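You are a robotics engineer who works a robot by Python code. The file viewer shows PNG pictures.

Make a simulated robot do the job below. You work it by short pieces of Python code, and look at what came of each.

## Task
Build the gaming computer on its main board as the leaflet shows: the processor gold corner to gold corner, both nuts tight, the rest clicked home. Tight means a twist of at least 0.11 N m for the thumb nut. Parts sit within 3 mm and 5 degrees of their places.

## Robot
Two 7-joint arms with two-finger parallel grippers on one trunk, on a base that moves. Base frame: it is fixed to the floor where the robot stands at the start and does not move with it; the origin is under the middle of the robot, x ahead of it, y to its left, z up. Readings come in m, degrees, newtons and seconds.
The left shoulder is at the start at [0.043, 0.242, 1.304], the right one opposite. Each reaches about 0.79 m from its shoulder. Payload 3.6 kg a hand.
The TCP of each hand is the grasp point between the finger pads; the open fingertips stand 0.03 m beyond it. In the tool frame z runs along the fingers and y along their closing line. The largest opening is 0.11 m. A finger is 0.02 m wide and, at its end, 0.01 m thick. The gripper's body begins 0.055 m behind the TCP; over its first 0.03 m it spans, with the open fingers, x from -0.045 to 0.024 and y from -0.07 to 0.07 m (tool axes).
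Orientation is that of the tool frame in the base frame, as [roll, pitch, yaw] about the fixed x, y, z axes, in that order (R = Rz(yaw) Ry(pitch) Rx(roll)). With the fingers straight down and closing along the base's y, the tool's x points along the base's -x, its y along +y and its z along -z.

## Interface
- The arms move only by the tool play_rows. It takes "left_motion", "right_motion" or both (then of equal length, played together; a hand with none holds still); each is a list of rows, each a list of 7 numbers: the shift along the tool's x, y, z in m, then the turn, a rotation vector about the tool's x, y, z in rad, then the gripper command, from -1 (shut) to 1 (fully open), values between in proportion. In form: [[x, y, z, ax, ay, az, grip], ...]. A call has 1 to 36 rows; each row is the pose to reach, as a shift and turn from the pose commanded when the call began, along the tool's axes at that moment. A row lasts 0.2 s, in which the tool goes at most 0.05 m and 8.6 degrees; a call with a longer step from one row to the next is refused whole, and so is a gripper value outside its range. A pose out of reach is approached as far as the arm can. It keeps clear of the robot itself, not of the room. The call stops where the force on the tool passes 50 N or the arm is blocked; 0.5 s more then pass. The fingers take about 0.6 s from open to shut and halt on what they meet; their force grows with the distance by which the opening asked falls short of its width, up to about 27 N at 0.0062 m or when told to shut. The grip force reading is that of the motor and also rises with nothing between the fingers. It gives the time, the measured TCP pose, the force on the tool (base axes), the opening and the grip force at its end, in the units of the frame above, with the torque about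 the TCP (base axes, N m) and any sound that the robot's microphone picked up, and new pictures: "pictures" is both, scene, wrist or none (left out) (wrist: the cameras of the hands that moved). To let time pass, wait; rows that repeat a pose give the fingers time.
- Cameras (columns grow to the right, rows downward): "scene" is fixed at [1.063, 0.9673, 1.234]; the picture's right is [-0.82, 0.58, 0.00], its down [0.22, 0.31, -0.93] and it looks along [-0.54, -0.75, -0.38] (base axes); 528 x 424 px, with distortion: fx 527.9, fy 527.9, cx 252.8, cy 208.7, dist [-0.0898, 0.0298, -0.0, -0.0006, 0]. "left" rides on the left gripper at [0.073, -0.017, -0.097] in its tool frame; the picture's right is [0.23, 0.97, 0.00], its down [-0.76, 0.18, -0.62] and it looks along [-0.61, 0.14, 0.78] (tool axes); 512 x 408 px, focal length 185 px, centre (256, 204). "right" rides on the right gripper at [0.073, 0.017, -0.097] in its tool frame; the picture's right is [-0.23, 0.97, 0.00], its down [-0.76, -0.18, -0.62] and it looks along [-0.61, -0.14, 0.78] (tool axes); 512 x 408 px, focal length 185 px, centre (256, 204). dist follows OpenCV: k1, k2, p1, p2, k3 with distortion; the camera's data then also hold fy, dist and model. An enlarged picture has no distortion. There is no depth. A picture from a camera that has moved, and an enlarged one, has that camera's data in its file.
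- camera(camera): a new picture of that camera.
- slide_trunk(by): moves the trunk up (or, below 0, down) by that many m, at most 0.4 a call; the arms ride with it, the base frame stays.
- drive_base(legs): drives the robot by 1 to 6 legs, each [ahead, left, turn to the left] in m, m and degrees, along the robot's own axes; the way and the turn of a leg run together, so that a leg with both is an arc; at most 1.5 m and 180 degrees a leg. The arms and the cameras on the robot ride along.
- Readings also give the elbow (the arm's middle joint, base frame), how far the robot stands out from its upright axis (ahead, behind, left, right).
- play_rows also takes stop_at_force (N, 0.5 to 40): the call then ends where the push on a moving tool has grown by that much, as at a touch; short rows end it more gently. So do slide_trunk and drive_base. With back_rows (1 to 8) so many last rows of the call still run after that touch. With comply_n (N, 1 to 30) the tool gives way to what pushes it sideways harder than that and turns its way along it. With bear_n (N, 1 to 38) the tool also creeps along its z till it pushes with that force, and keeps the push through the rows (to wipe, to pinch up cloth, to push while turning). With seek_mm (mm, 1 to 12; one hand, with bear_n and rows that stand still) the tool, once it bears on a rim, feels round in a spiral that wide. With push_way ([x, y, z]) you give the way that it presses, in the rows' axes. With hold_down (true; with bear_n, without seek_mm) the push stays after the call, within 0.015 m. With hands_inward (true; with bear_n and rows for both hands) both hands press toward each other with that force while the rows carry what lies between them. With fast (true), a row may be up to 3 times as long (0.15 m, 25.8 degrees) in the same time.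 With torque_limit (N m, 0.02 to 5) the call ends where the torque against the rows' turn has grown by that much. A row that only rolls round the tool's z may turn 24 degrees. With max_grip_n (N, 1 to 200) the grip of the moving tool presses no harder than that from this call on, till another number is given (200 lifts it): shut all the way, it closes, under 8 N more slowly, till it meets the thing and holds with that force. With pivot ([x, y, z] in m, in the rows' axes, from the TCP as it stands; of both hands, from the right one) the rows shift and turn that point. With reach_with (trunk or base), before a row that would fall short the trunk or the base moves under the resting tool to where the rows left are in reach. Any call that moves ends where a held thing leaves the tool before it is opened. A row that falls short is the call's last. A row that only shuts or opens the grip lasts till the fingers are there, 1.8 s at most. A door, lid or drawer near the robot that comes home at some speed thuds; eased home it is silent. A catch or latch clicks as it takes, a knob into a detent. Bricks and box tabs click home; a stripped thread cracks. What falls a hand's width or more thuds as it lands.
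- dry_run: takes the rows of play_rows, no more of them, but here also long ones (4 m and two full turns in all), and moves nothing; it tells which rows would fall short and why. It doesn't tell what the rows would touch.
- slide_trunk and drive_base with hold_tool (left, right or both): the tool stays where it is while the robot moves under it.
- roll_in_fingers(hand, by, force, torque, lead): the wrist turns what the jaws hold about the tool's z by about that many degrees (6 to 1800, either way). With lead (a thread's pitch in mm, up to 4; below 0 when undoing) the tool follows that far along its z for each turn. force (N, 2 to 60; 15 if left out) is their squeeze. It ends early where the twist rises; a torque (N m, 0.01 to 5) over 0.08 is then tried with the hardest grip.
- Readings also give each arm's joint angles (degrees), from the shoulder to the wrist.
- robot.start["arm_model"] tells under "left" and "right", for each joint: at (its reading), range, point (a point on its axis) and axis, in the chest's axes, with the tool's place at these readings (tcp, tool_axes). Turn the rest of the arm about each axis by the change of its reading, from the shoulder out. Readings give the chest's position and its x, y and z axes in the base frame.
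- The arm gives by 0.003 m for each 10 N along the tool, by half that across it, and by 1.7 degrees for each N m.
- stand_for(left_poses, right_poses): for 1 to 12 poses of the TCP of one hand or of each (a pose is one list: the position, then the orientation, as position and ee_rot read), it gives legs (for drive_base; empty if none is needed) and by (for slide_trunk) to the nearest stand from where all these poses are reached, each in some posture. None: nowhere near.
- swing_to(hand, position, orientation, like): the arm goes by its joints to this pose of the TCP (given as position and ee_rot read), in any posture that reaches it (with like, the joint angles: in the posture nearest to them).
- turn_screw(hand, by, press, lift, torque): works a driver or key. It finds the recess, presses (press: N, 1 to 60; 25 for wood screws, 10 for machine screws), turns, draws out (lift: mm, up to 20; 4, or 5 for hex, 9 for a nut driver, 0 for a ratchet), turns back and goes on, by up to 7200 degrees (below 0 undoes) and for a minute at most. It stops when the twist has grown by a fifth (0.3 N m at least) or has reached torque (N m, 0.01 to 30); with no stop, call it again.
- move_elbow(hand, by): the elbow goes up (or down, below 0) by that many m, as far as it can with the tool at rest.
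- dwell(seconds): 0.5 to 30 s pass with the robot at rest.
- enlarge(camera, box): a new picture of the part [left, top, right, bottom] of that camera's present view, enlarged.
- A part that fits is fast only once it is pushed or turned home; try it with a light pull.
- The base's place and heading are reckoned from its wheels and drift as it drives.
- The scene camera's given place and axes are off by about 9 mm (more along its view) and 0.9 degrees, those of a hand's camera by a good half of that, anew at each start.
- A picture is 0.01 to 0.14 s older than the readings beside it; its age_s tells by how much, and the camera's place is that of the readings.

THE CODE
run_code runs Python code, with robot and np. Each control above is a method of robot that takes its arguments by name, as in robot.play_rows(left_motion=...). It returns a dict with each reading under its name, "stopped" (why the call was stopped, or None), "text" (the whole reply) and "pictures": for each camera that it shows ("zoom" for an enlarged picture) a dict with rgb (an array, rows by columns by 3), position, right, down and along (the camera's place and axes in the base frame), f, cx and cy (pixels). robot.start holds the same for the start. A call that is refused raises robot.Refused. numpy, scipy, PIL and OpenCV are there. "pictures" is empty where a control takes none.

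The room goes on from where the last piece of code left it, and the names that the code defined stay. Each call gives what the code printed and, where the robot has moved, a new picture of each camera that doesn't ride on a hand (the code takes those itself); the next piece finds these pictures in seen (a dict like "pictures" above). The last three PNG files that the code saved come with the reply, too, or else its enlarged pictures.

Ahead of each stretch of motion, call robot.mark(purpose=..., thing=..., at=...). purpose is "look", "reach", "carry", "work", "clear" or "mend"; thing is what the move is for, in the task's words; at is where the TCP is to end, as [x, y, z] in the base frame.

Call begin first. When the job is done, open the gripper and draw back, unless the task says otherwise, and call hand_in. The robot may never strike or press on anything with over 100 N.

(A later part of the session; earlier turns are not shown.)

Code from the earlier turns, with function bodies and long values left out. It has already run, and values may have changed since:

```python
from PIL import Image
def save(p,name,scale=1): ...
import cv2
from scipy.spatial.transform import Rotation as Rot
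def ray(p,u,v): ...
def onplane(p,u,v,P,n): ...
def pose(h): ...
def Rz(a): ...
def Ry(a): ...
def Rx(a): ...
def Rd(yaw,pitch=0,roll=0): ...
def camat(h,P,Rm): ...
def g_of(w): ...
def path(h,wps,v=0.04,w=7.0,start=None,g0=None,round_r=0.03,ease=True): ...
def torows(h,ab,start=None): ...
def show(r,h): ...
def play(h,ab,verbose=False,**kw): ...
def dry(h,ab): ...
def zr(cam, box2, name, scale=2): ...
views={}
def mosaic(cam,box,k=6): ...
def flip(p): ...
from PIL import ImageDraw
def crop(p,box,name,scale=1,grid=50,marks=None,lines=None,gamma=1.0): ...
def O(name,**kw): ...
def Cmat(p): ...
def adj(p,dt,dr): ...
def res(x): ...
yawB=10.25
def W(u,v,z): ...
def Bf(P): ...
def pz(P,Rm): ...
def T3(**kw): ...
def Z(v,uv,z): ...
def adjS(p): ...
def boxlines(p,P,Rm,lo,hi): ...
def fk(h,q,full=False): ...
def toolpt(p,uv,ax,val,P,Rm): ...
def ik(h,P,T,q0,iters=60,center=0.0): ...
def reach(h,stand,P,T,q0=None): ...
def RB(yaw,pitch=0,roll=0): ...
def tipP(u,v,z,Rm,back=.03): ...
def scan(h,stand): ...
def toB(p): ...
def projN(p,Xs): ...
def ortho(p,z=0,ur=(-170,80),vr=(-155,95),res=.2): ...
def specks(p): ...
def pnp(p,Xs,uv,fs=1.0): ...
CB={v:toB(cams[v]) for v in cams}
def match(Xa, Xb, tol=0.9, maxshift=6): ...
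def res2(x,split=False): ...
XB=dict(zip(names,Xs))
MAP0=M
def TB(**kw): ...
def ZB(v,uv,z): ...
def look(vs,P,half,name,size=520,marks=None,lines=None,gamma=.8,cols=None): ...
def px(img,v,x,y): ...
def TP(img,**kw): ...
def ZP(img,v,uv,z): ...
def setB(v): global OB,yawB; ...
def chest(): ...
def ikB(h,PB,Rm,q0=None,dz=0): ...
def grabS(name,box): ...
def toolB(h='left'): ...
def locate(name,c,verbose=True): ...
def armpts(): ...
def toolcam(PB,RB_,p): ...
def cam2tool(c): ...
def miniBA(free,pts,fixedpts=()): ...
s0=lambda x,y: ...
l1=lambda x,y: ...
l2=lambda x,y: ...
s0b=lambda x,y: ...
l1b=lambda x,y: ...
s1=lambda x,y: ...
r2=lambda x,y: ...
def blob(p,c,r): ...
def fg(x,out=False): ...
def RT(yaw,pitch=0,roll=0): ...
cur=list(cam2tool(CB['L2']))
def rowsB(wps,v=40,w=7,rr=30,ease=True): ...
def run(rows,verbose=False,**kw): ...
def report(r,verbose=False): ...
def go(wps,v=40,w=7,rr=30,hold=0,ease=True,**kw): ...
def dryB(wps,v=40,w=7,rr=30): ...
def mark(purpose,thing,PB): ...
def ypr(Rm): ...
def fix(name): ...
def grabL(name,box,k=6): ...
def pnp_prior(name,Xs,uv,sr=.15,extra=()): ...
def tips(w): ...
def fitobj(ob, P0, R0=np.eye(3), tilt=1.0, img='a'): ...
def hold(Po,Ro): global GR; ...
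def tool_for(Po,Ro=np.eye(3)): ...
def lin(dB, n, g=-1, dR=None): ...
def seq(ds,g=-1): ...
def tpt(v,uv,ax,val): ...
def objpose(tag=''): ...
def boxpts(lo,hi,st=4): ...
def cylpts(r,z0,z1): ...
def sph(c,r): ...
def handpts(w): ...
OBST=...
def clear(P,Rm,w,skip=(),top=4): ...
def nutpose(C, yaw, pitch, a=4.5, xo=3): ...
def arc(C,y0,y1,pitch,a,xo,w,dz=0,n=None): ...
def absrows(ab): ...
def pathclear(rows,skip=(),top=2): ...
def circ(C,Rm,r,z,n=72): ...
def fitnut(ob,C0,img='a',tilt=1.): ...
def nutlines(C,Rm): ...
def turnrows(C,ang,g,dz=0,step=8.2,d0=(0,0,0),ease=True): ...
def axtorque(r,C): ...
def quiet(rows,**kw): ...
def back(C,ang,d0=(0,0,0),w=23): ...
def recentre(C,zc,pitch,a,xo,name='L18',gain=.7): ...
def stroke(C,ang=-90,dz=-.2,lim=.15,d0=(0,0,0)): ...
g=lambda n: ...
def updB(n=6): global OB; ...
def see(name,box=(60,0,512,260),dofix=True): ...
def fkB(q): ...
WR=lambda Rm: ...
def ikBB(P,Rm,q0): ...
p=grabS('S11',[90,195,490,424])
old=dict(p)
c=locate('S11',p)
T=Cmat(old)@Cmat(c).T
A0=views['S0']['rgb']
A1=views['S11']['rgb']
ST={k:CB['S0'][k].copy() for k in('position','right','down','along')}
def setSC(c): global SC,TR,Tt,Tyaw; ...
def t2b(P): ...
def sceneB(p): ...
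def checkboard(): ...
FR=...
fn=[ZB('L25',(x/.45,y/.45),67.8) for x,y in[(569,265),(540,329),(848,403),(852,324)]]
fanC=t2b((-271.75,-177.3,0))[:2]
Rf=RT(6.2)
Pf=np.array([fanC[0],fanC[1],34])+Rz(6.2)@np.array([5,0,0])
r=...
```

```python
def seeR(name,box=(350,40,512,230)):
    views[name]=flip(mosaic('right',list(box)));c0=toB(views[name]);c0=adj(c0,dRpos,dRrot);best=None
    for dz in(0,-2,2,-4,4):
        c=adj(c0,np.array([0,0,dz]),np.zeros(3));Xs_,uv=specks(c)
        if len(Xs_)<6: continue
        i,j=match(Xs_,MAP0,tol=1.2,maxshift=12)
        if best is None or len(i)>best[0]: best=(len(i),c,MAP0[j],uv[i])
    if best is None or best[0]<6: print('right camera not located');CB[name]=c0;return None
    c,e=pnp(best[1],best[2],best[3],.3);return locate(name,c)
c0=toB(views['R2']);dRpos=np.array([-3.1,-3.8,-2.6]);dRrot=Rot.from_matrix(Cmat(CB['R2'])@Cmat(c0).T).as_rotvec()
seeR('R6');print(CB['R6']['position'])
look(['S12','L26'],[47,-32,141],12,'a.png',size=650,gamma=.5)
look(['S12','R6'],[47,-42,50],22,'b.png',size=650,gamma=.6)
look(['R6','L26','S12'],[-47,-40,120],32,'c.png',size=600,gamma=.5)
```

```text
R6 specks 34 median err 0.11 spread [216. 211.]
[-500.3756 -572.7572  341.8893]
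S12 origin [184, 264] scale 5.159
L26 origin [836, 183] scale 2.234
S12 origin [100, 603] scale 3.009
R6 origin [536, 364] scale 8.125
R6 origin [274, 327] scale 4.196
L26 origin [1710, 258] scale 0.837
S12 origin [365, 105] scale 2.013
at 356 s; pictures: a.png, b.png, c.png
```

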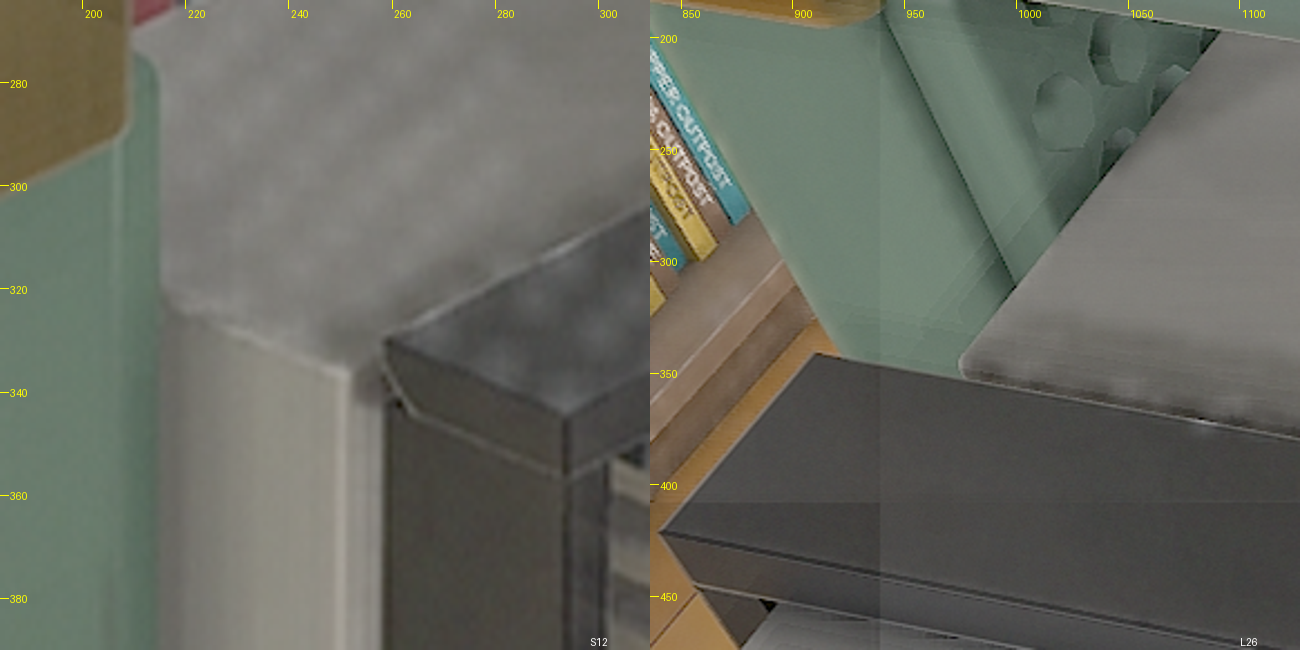

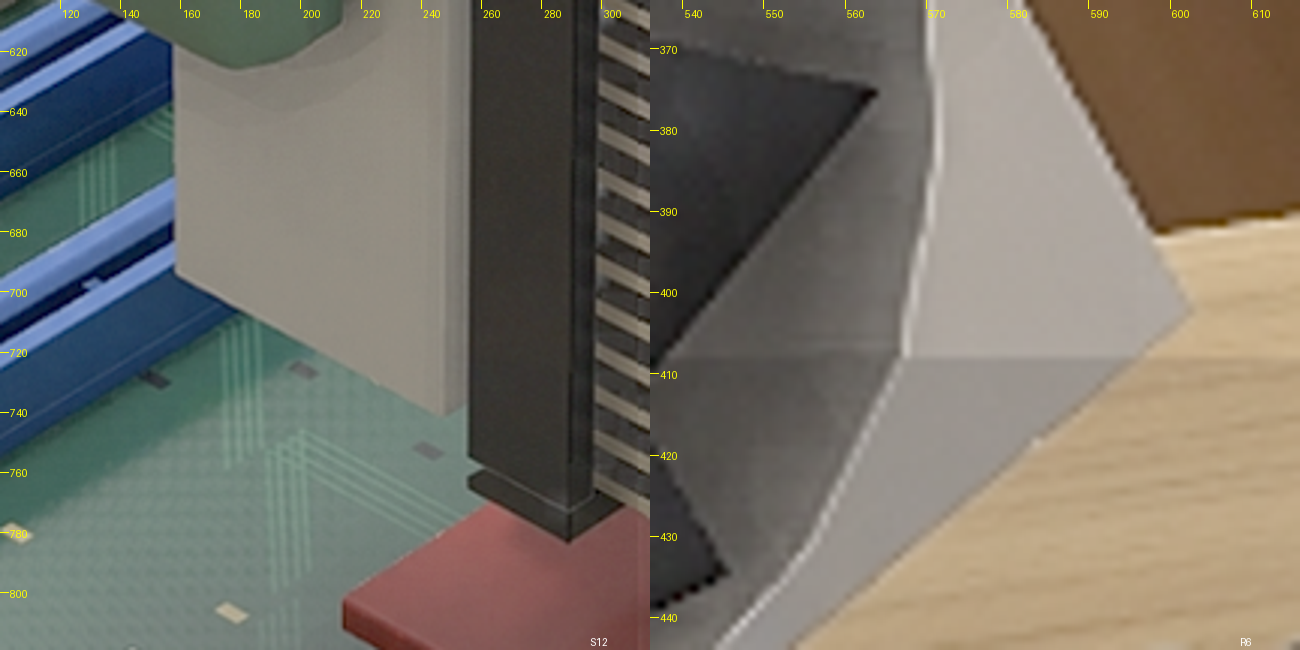

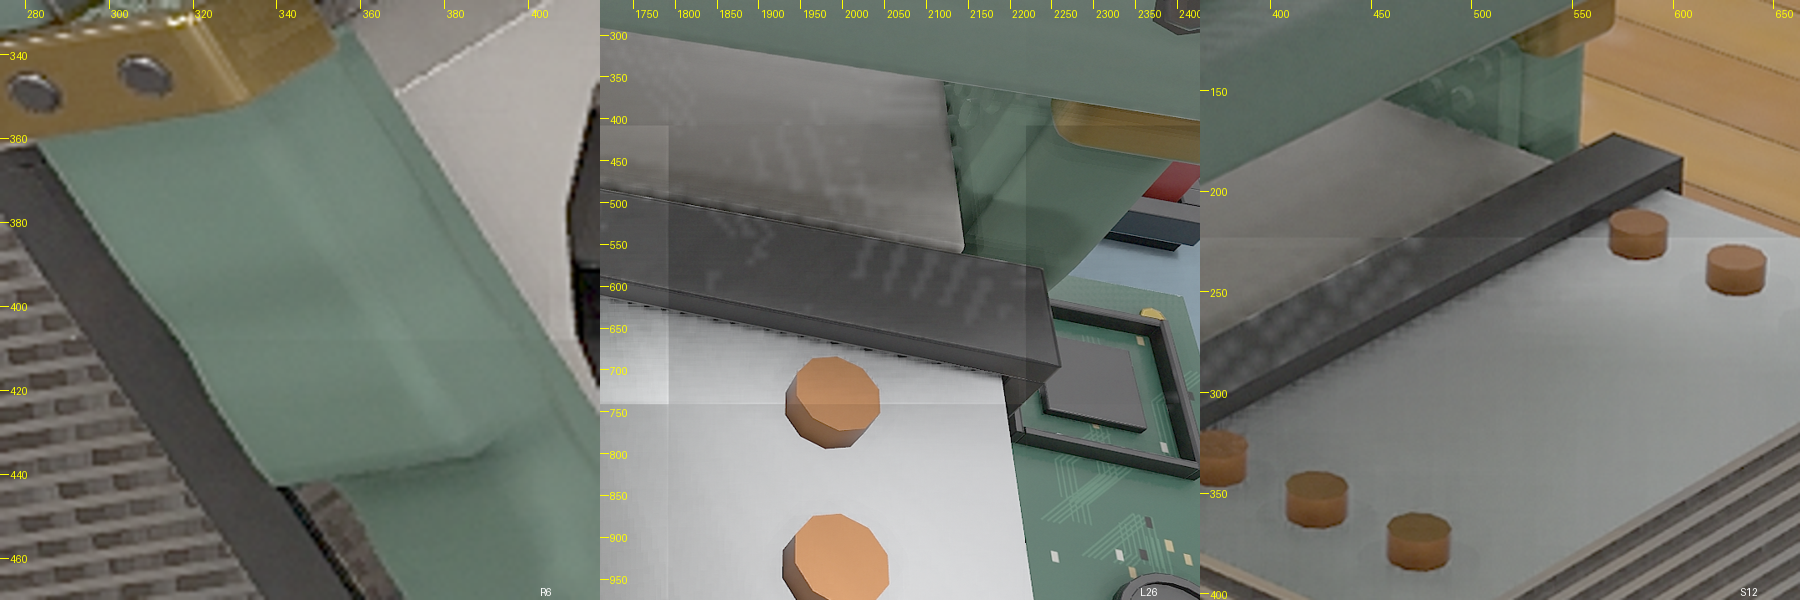

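```python
h=45.8
ob=[('S12',(h,0,h),px('a','S12',346,372)),('L26',(h,0,h),px('a','L26',957,364)),('S12',(h,0,-h),px('b','S12',444,417)),('S12',(h,-24.8,-h),px('b','S12',174,274)),('R6',(h,-24.8,-h),px('b','R6',1195,311)),('L26',(-h,0,h),px('c','L26',965,250)),('S12',(-h,-24.8,h),px('c','S12',1380,99))]
Po,Ro=fitobj(ob,(1.6,-32,94.5),img=None,tilt=2);hold(Po,Ro)
print('frame check',ZP('a','L26',(815,352),143.15),ZP('c','L26',(1042,268),143.3))
FRAME=np.array([.45,-21.9,94.35]);RFR=Rz(.25)
P_,R_=tool_for(FRAME+[0,-6.3,0],RFR);print(P_,ypr(R_))
r=go([(P_+[0,-2,0],R_,0),(P_,R_,0)],v=1.5,rr=.5,ease=False)
see('L27',(0,0,512,290));Pc,Rc_=objpose()
```

```text
object [  1.63 -30.82  94.31] rotvec [ 0.08 -0.16  0.22] res [2.3 0.5 0.9 1.5 0.3 3.  3.1]
in hand [18.67  0.11 11.96]
frame check [ 49.73 -27.54 143.15] [-48.61 -27.83 143.3 ]
[  0.4836 -46.8452 106.3437] [-89.62   0.11   0.08]
t 356.9 stopped: None | read [  0.2 -47.  105.7] est [  0.5 -46.8 106.3] F [-0.9  1.1 -0.4] T [ 0.02 -0.02 -0.01] w 0.0916 gf 26.8 q [60.2, 62.0, -79.8, 79.6, 100.9, -80.7, -17.3] elbow [-196.  135.  406.]
L27 specks 16 median err 0.22 spread [199. 148.]
seen [  1.13 -47.15 107.01] [-89.64   0.05  -0.09] est was [  0.48 -46.85 106.34] [-89.62   0.11   0.08]
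 object [  1.13 -28.49  95.04] [ 0.06 -0.17  0.23]
at 357 s; pictures: scene, 2661_zoom.png, 2662_zoom.png, 2663_zoom.png
```

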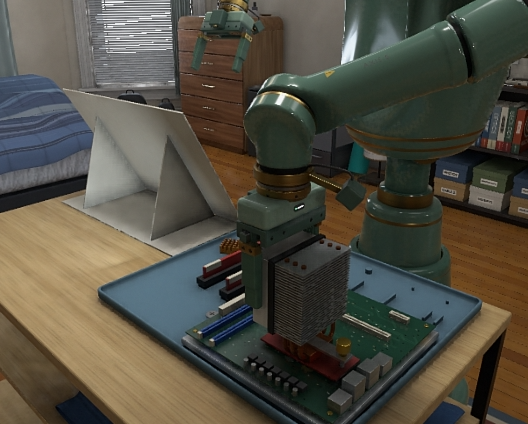

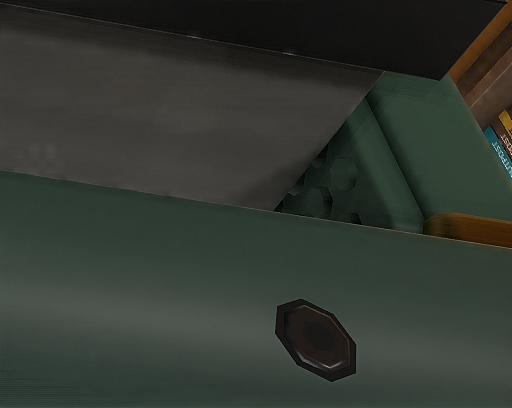

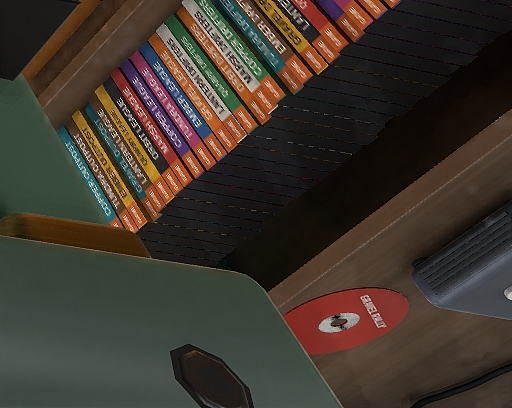

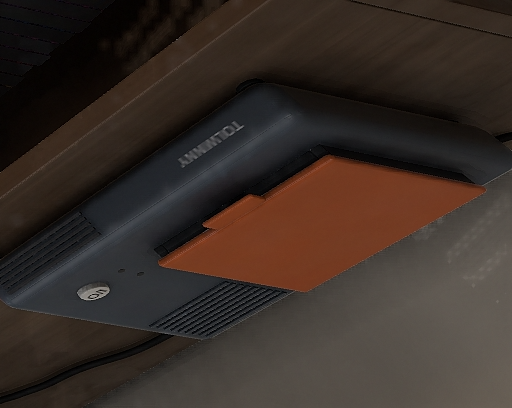

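```python
mark('work','fan',cur[0]+[0,7,0])
r=run(seq([(-.45,y,-.5) for y in(.6,1.6,2.8,4,5.2,6.2,7.0,7.0)]))
see('L27',(0,0,512,290));Pc,Rc_=objpose();checkboard()
grabS('S12',[225,205,365,350]);save(CB['S12'],'b.png',1.0)
```

```text
t 358.6 stopped: None | read [  0.7 -41.7 106.3] est [  0.7 -40.2 106.5] F [-1.4 -1.7 -0.4] T [-0.01  0.03  0.  ] w 0.0916 gf 27.3 q [59.8, 62.7, -79.6, 79.6, 101.1, -80.2, -18.3] elbow [-197.  139.  405.]
L27 specks 16 median err 0.22 spread [199. 148.]
seen [  1.04 -41.1  106.59] [-89.67   0.15  -0.03] est was [  0.68 -40.15 106.51] [-89.64   0.05  -0.09]
 object [  1.04 -22.46  94.59] [-0.03 -0.1   0.2 ]
Sb specks 31 median err 0.12 spread [229. 166.]
board in tray: socket at [-2.26  1.25  0.  ] turned 0.60
at 359 s; pictures: scene, b.png
```

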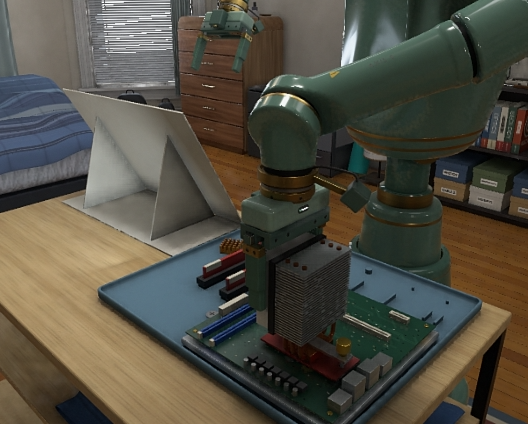

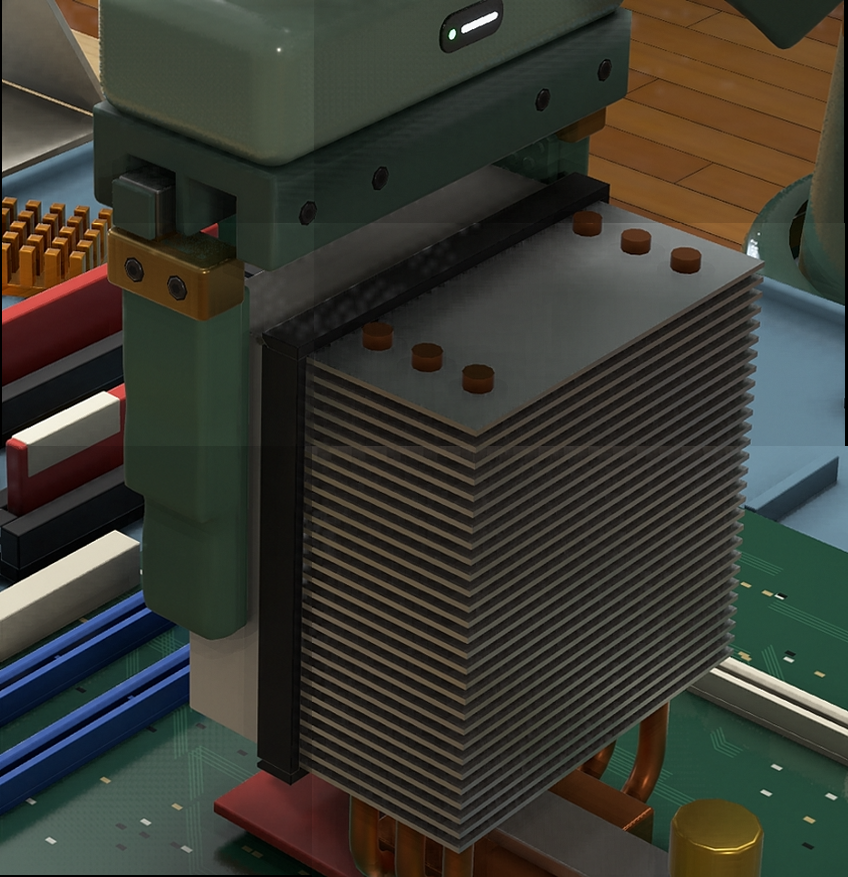

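```python
r=run(seq([(-.2,y,0) for y in(.5,1.0,1.4,1.4,1.4)]))
see('L27',(0,0,512,290));Pc,Rc_=objpose();checkboard()
grabS('S12',[225,205,365,350]);save(CB['S12'],'b.png',1.0)
```

```text
t 359.7 stopped: None | read [  0.5 -40.2 106.3] est [  0.8 -39.7 106.6] F [ 0.3 -4.7  0. ] T [-0.18 -0.04  0.  ] w 0.0916 gf 27.1 q [59.5, 63.2, -79.4, 80.1, 101.0, -79.7, -18.5] elbow [-197.  139.  406.]
heard: snap
L27 specks 17 median err 0.24 spread [199. 148.]
seen [  0.16 -39.71 106.89] [-89.7    0.41  -0.17] est was [  0.84 -39.7  106.59] [-89.67   0.15  -0.03]
 object [  0.2  -21.12  94.8 ] [-0.29 -0.24  0.17]
Sb specks 30 median err 0.10 spread [229. 166.]
board in tray: socket at [-2.25  1.28  0.  ] turned 0.61
at 360 s; pictures: scene, b.png
```

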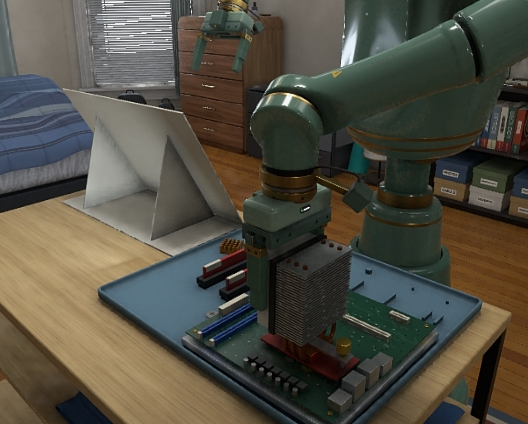

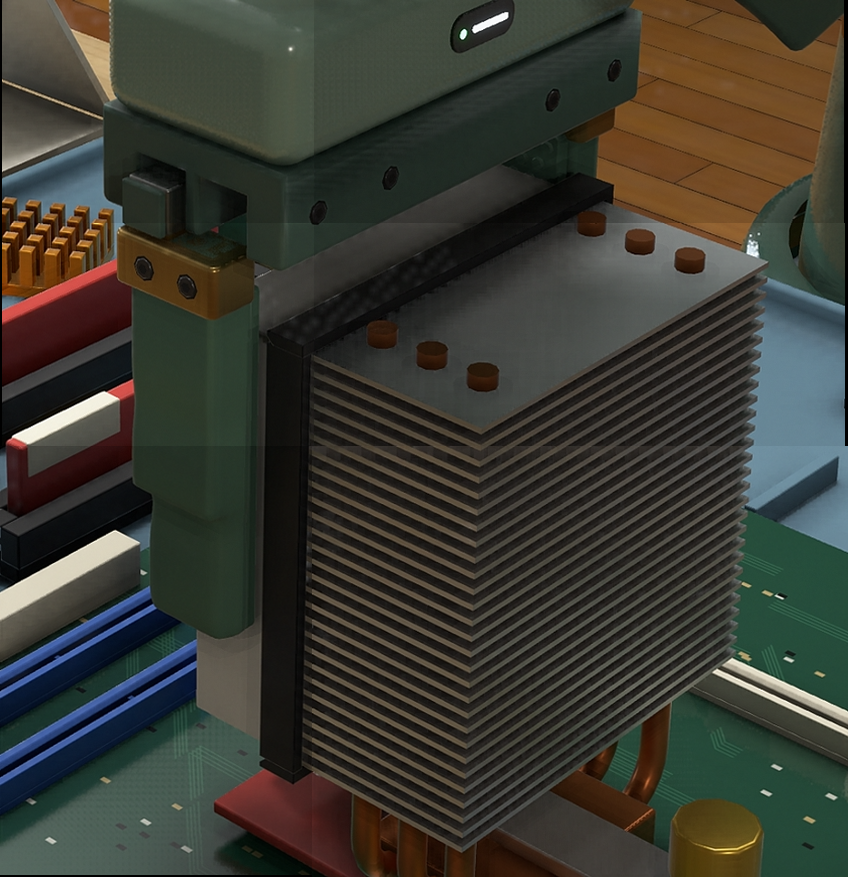

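```python
r=run(seq([(0,-y,0) for y in(1.2,2.4,3.0,3.0,3.0)]));print(Rz(-yawB)@np.array(r['left_mean force']))
see('L27',(0,0,512,290));Pc,Rc_=objpose()
look(['S0','L2','L13','L0'],[-50,-253,0],30,'a.png',size=450,gamma=.6)
look(['S0','L2','L25','R2'],[-180,-253,0],30,'b.png',size=450,gamma=.6)
```

```text
t 361.5 stopped: None | read [ -0.3 -41.2 105.6] est [  0.2 -42.7 106.9] F [-0.   1.  -1.9] T [ 0.05 -0.02 -0.01] w 0.0916 gf 27.2 q [59.7, 62.8, -79.6, 80.1, 100.8, -80.4, -17.6] elbow [-196.  140.  405.]
[ 0.2072  0.4201 -1.61  ]
L27 specks 17 median err 0.22 spread [199. 148.]
seen [ -0.08 -41.23 106.58] [-89.66  -0.06  -0.13] est was [  0.16 -42.71 106.89] [-89.7    0.41  -0.17]
 object [ -0.06 -22.55  94.65] [ 0.18 -0.21  0.21]
S0 origin [597, 359] scale 2.074
L2 origin [979, 995] scale 1.082
L13 origin [1798, 977] scale 1.327
L0 origin [865, 160] scale 3.629
S0 origin [931, 218] scale 2.284
L2 origin [1849, 872] scale 1.163
L25 origin [1881, 489] scale 1.630
R2 origin [672, 467] scale 2.848
at 362 s; pictures: scene, a.png, b.png
```

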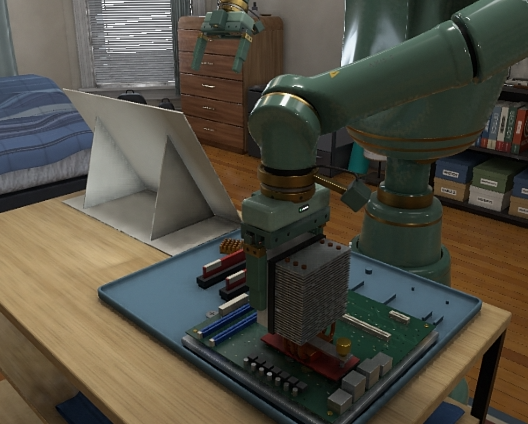

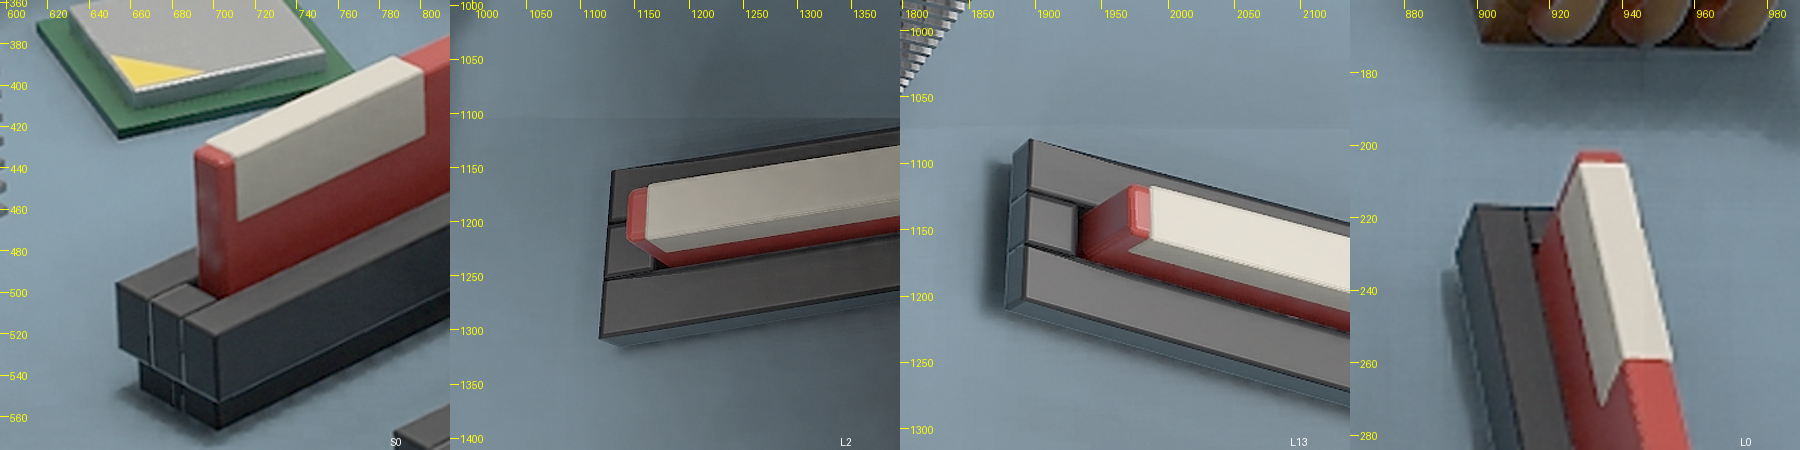

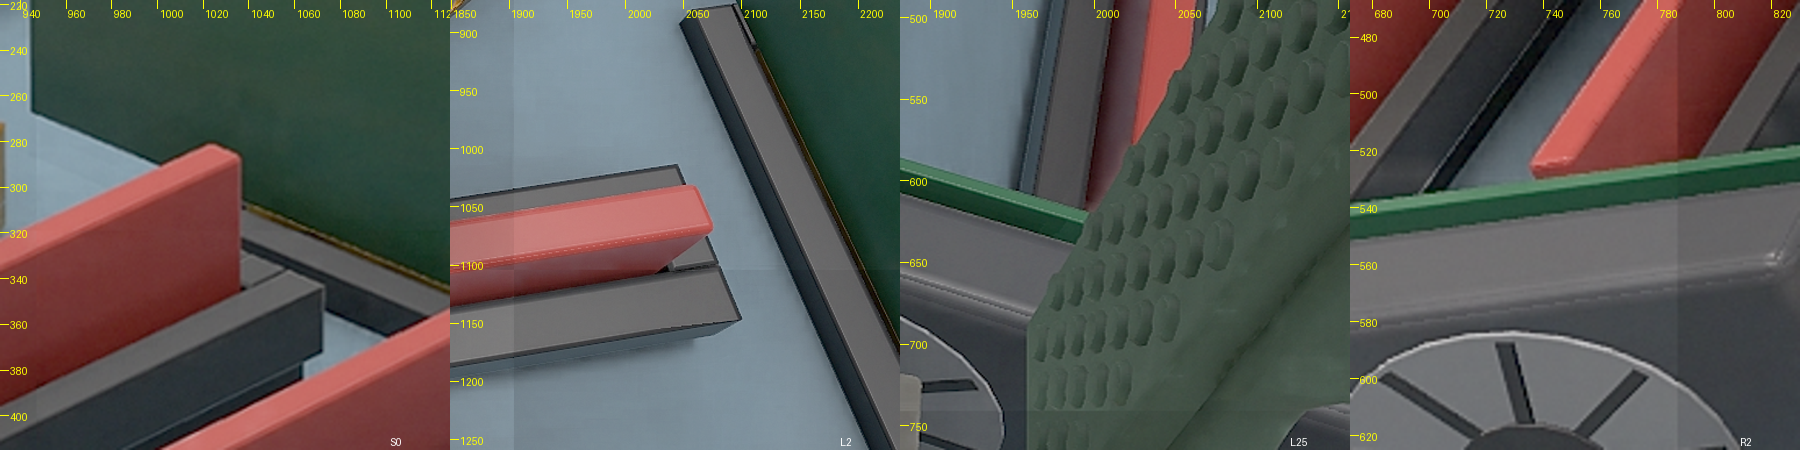

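```python
r=run(seq([(0,-y,0) for y in(.7,1.3,1.3,1.3)]));print(Rz(-yawB)@np.array(r['left_mean force']))
see('L27',(0,0,512,290));Pc,Rc_=objpose()
# memory sticks in the tray frame
print(TP('a',S0=(222,150),L2=(648,184),L13=(1150,186),L0=(1623,163)),TP('a',S0=(238,157),L2=(647,239),L13=(1149,240),L0=(1580,163)))
print('far end',TP('a',L2=(627,215),L13=(1128,210),S0=(207,158)),'near end',TP('b',S0=(226,149),L2=(706,207),R2=(1553,170)))
print('holder top',TP('a',S0=(218,336),L2=(599,339),L13=(1023,299)),TP('a',S0=(115,284),L2=(612,171),L13=(1031,139)))
```

```text
t 362.4 stopped: None | read [ -1.3 -43.1 104.6] est [ -0.1 -42.5 106.6] F [-0.4  2.8 -0.2] T [ 0.16  0.03 -0.02] w 0.0916 gf 26.8 q [59.9, 62.5, -79.7, 79.9, 100.8, -80.7, -17.4] elbow [-197.  139.  405.]
[ 0.3144  2.9507 -0.97  ]
L27 specks 15 median err 0.23 spread [199. 148.]
seen [ -0.14 -42.11 106.41] [-89.65  -0.27  -0.03] est was [ -0.08 -42.53 106.58] [-89.66  -0.06  -0.13]
 object [ -0.14 -23.39  94.54] [ 0.38 -0.1   0.22]
(array([ -49.75, -255.34,   11.53]), array([1.76, 0.9 , 0.44, 0.49])) (array([ -49.58, -249.73,   11.76]), array([0.23, 0.14, 0.41, 0.37]))
far end (array([ -46.81, -252.51,   11.76]), array([0.33, 0.33, 0.05])) near end (array([-179.94, -253.08,   10.87]), array([0.66, 0.67, 0.5 ]))
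holder top (array([ -38.88, -242.53,   -7.7 ]), array([0.22, 0.21, 0.03])) (array([ -38.85, -262.87,   -7.87]), array([0.16, 0.13, 0.26]))
at 362 s; pictures: scene, 2845_zoom.png, 2846_zoom.png, 2847_zoom.png
```

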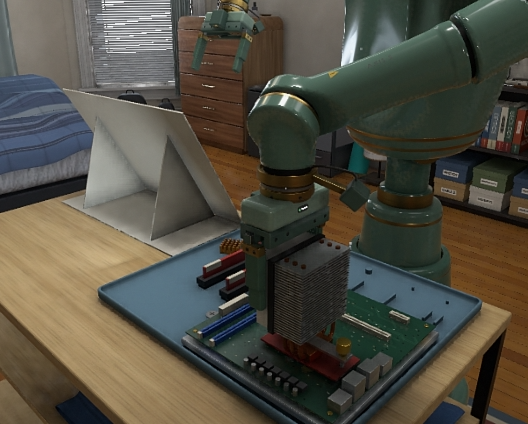

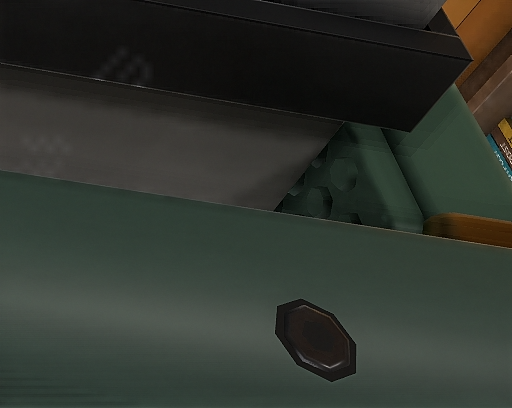

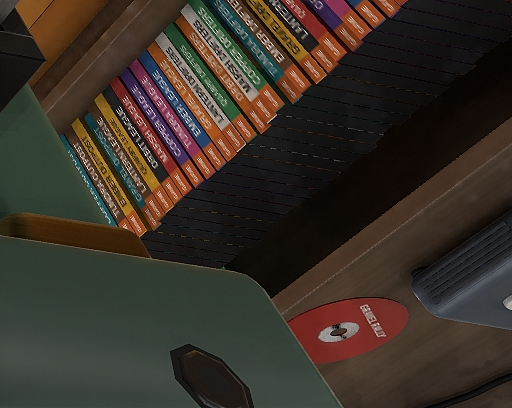

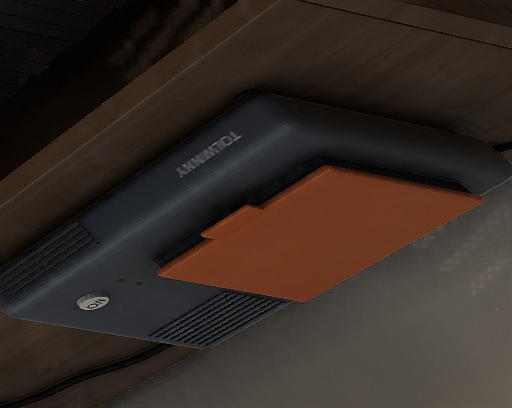

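```python
def orthoimg(v,z,ur,vr,res,name=None,gamma=.6,step=5):
    im,us,vs=ortho(CB[v],z,ur,vr,res);im=Image.fromarray((255*(im/255.)**gamma).astype(np.uint8));d=ImageDraw.Draw(im)
    for u in np.arange(np.ceil(ur[0]/step)*step,ur[1],step): y=(ur[1]-u)/res+.5;d.line([(0,y),(6,y)],fill=(255,255,0));d.text((8,y-5),'%g'%u,fill=(255,255,0))
    for v_ in np.arange(np.ceil(vr[0]/step)*step,vr[1],step): x=(vr[1]-v_)/res+.5;d.line([(x,0),(x,6)],fill=(255,255,0));d.text((x-10,8),'%g'%v_,fill=(255,255,0))
    d.text((im.width-40,im.height-12),v,fill=(255,255,255))
    if name: im.save(name)
    return im
def hcat(ims,name):
    out=Image.new('RGB',(sum(i.width for i in ims),max(i.height for i in ims)));x=0
    for i in ims: out.paste(i,(x,0));x+=i.width
    out.save(name)
hcat([orthoimg(v,8.0,(-72,-52),(-133,-93),.07) for v in('L22','L1','S0')],'a.png')
hcat([orthoimg(v,8.0,(57,80),(-133,-93),.07) for v in('L24','L1','S0')],'b.png')
Pt,Rt=cam2tool(CB['L26'])
def tpt2(v,uv,ax,val): 
    o,d=ray(CB[v],*uv);o=Rt.T@(o-Pt);d=Rt.T@d;return (o+d*(val-o[ax])/d[ax]).round(2)
print([tpt2('L26',(x/.45,y/.45),0,22.5) for x,y in[(308,59),(1138,182),(1282,36)]])
print([tpt2('S12',(x/1.2,y/1.2),0,22.5) for x,y in[(283,310),(283,196),(714,113),(715,8)]])
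```

```text
[array([ 22.5 ,  55.77, -54.72]), array([ 22.5 , -55.65, -55.39]), array([ 22.5 , -55.49, -73.57])]
[array([ 22.5 ,  54.92, -54.4 ]), array([ 22.5 ,  55.09, -73.72]), array([ 22.5 , -56.82, -52.27]), array([ 22.5 , -55.47, -72.33])]
at 362 s; pictures: a.png, b.png
```

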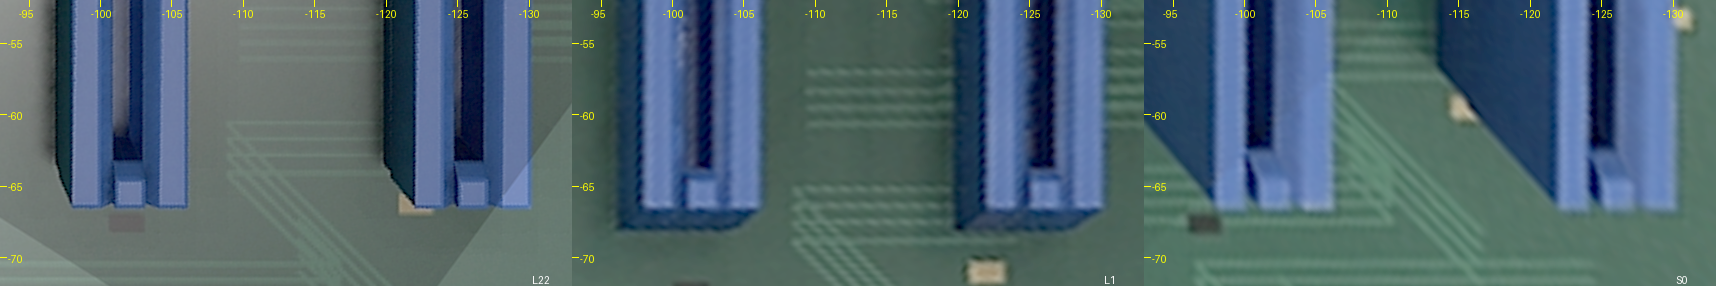

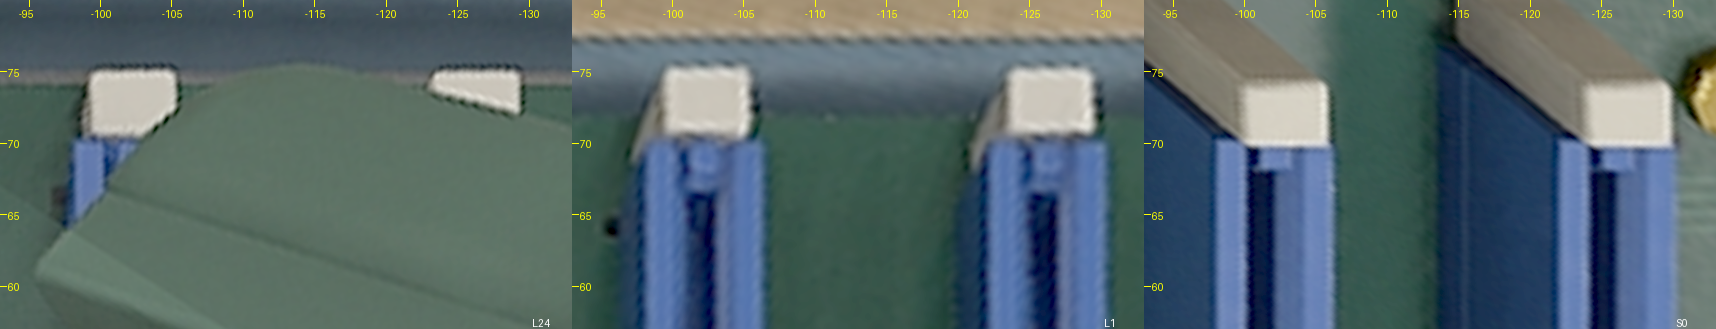

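```python
OBST['fan']=((-46,-47.3,48),(46.5,-22,140.5));OBST['nutR']=((-9,-59,24),(9,-41,44));OBST['nutL']=((-9,41,24),(9,59,44));del OBST['fanT'];OBST['atx']=((-36,-151,0),(18,-141,13))
mark('clear','fan',(0,-50,180));HELD=0
r=run(seq([(0,.7,0)],g_of(.096))+seq([(0,.7,0)],g_of(.104))*2)
RAM2=t2b((-113.4,-252.7,11.5));Rr=RT(Tyaw);Pr=RAM2+[0,0,30-15.5]
wps=[(cur[0]+[0,-10,30],cur[1],104,20),((-5,-75,180),RT(-88),100),((-75,-190,150),RT(-35),40),(Pr+[0,0,60],Rr,16),(Pr+[0,0,24],Rr,16,16)]
pathclear(rowsB(wps,rr=20,w=8),top=4);dryB(wps,rr=20,w=8)
mark('reach','memory stick',Pr)
r=go(wps,rr=20,w=8)
see('L28',(0,0,512,290));save(CB['L28'],'a.png',.45)
grabS('S13',[180,205,365,350]);save(CB['S13'],'b.png',1.0)
```

```text
t 363.8 stopped: None | read [ -1.8 -43.6 104.9] est [ -0.1 -41.4 106.4] F [-1.1 -0.1 -0.4] T [0.02 0.03 0.  ] w 0.1038 gf 0.2 q [59.8, 62.5, -79.5, 79.7, 101.5, -80.7, -17.9] elbow [-197.  139.  405.]
clearance [(4.1, 'tips', 'fan', 2), (5.3, 'shank', 'fan', 0), (5.3, 'shank', 'fan', 1), (7.5, 'tips', 'ram2T', 18), (11.9, 'tips', 'ram2T', 17), (19.2, 'tips', 'fan', 3)]
19 every row is in reach
t 368.1 stopped: None | read [-112.4 -256.1   49.4] est [-113.8 -252.8   50. ] F [-0.4 -0.  -0.2] T [ 0.01 -0.   -0.01] w 0.0157 gf 0.1 q [63.2, 35.9, -92.5, 82.9, 89.6, -79.4, 104.9] elbow [-173.    1.  359.]
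L28 specks 34 median err 0.13 spread [139. 211.]
seen [-114.2  -254.18   51.58] [-0.56 -0.12  0.41] est was [-113.84 -252.78   50.  ] [-0.61  0.    0.  ]
at 368 s; pictures: scene, a.png, b.png
```

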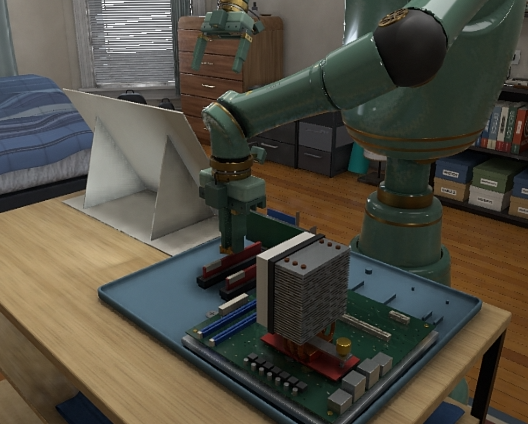

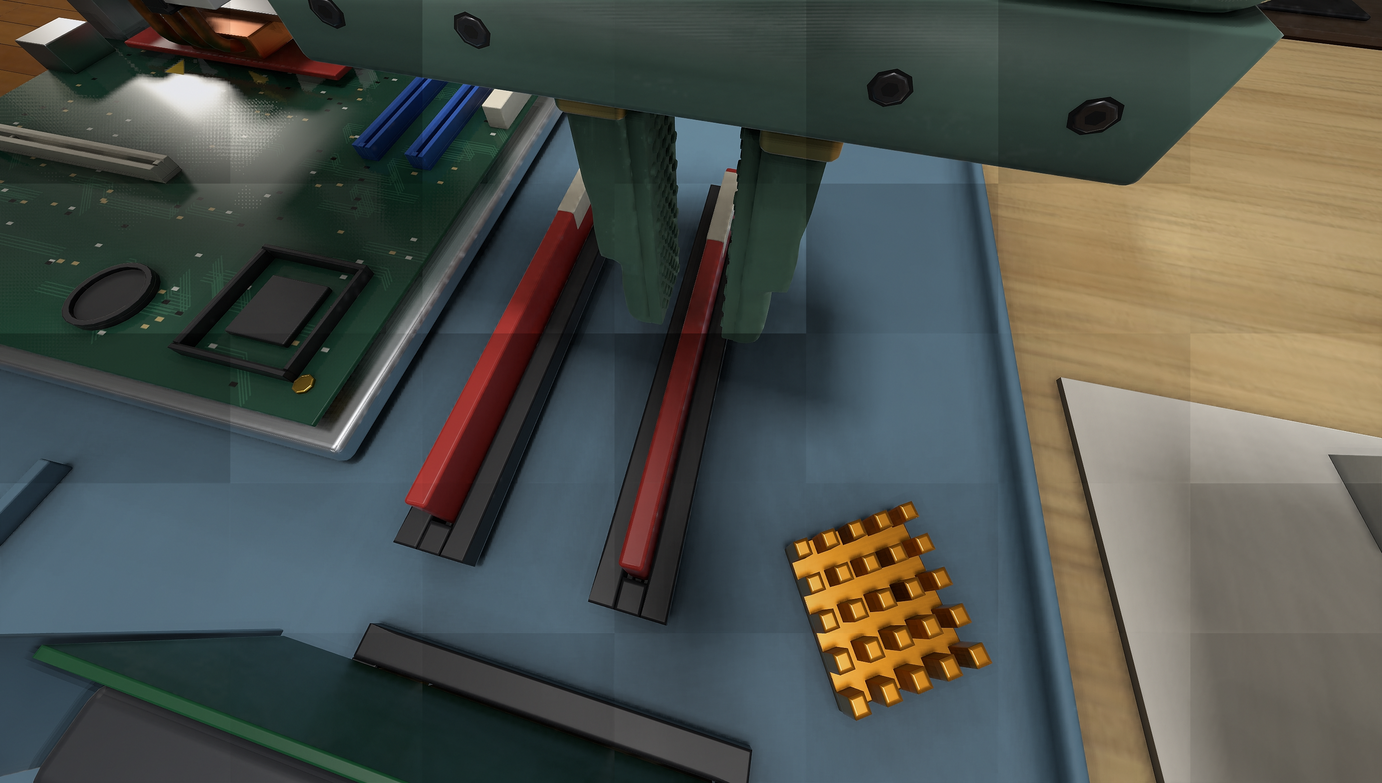

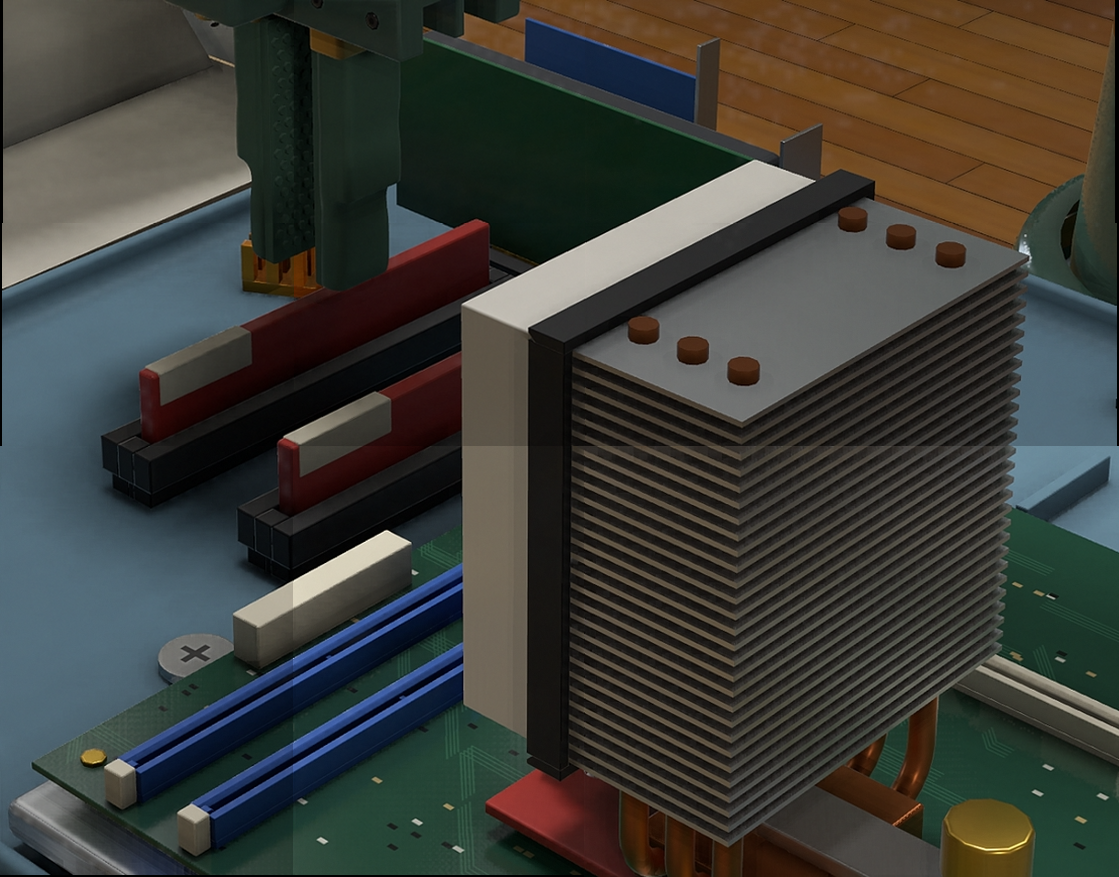

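```python
e1=ZB('L28',(633/.45,575/.45),11.3);e2=ZB('L28',(731/.45,169/.45),11.5);print(e1,e2,(e1+e2)/2,RAM2,'RAM1 near',ZB('L28',(416/.45,505/.45),11.3),t2b((-180,-197.7,11.5)))
Pr=np.array([(e1[0]+e2[0])/2,(e1[1]+e2[1])/2,26.0])
r=go([(Pr+[0,0,15],Rr,15),(Pr,Rr,14)],v=9,rr=2)
see('L29');print(cur[0]-Pr)
r=run([list(map(float,cur[1].T@np.array([0,.6*(Pr[1]-cur[0][1]),0])/1000))+[0,0,0,g_of(.009)]]+[list(map(float,cur[1].T@np.array([0,.6*(Pr[1]-cur[0][1]),0])/1000))+[0,0,0,-1]]*2)
if .003<r['left_gripper_width']<.008:
    SL2=np.array([1.9,-126.05,0]);P1=SL2+[0,0,26+32.5];HELD=6
    wps=[(cur[0]+[0,0,20],Rr,0,10),(cur[0]+[0,3,52],Rr,0,20),(P1+[-8,-10,22],RT(0)),(P1,RT(0),0,10)];dryB(wps,rr=12)
    mark('carry','memory stick',SL2+[0,0,48])
    r=go(wps,rr=12)
    see('L30',(0,0,512,290));grabS('S14',[185,240,300,355]);seeR('R7')
    look(['S14','L30'],[68,-126,26],24,'a.png',size=700,gamma=.6)
    look(['S14','L30','R7'],[-64,-126,26],24,'b.png',size=600,gamma=.6)
```

```text
[-181.68 -253.65   11.3 ] [ -48.23 -252.91   11.5 ] [-114.955 -253.28    11.4  ] [-113.8396 -252.783    11.5   ] RAM1 near [-179.81 -198.05   11.3 ] [-179.8518 -197.0789   11.5   ]
t 369.4 stopped: None | read [-113.5 -254.6   25.9] est [-115.  -253.3   26. ] F [-0.8  0.2  0.5] T [ 0.    0.01 -0.01] w 0.0145 gf 0.1 q [60.7, 33.8, -92.6, 78.4, 87.2, -76.5, 102.4] elbow [-182.   -7.  343.]
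L29 specks 17 median err 0.17 spread [113. 113.]
seen [-114.76 -253.69   26.18] [-0.64 -0.    0.23] est was [-114.96 -253.28   26.  ] [-0.61 -0.   -0.  ]
[ 0.1914 -0.4082  0.179 ]
t 370.3 stopped: None | read [-113.7 -254.2   25.8] est [-114.8 -253.4   26.2] F [ 0.5 -0.1 -0.2] T [ 0.02  0.01 -0.03] w 0.0048 gf 26.8 q [60.6, 33.9, -92.6, 78.5, 87.3, -76.5, 102.4] elbow [-182.   -7.  343.]
13 every row is in reach
t 373.8 stopped: None | read [   1.1 -124.    57.1] est [   1.9 -126.1   58.5] F [ 0.4  0.6 -0.4] T [0.   0.01 0.  ] w 0.0048 gf 26.5 q [61.7, 47.4, -85.3, 67.9, 97.6, -76.4, 74.9] elbow [-177.   65.  376.]
L30 specks 42 median err 0.18 spread [182. 210.]
seen [   1.58 -124.48   59.22] [-0.23  0.23 -0.29] est was [   1.9  -126.05   58.5 ] [-0. -0.  0.]
R7 specks 27 median err 0.05 spread [122. 211.]
S14 origin [-6, 371] scale 3.196
L30 origin [1506, 209] scale 2.482
S14 origin [409, 161] scale 3.093
L30 origin [1179, 1010] scale 1.220
R7 origin [557, 506] scale 5.825
at 374 s; pictures: scene, a.png, b.png
```

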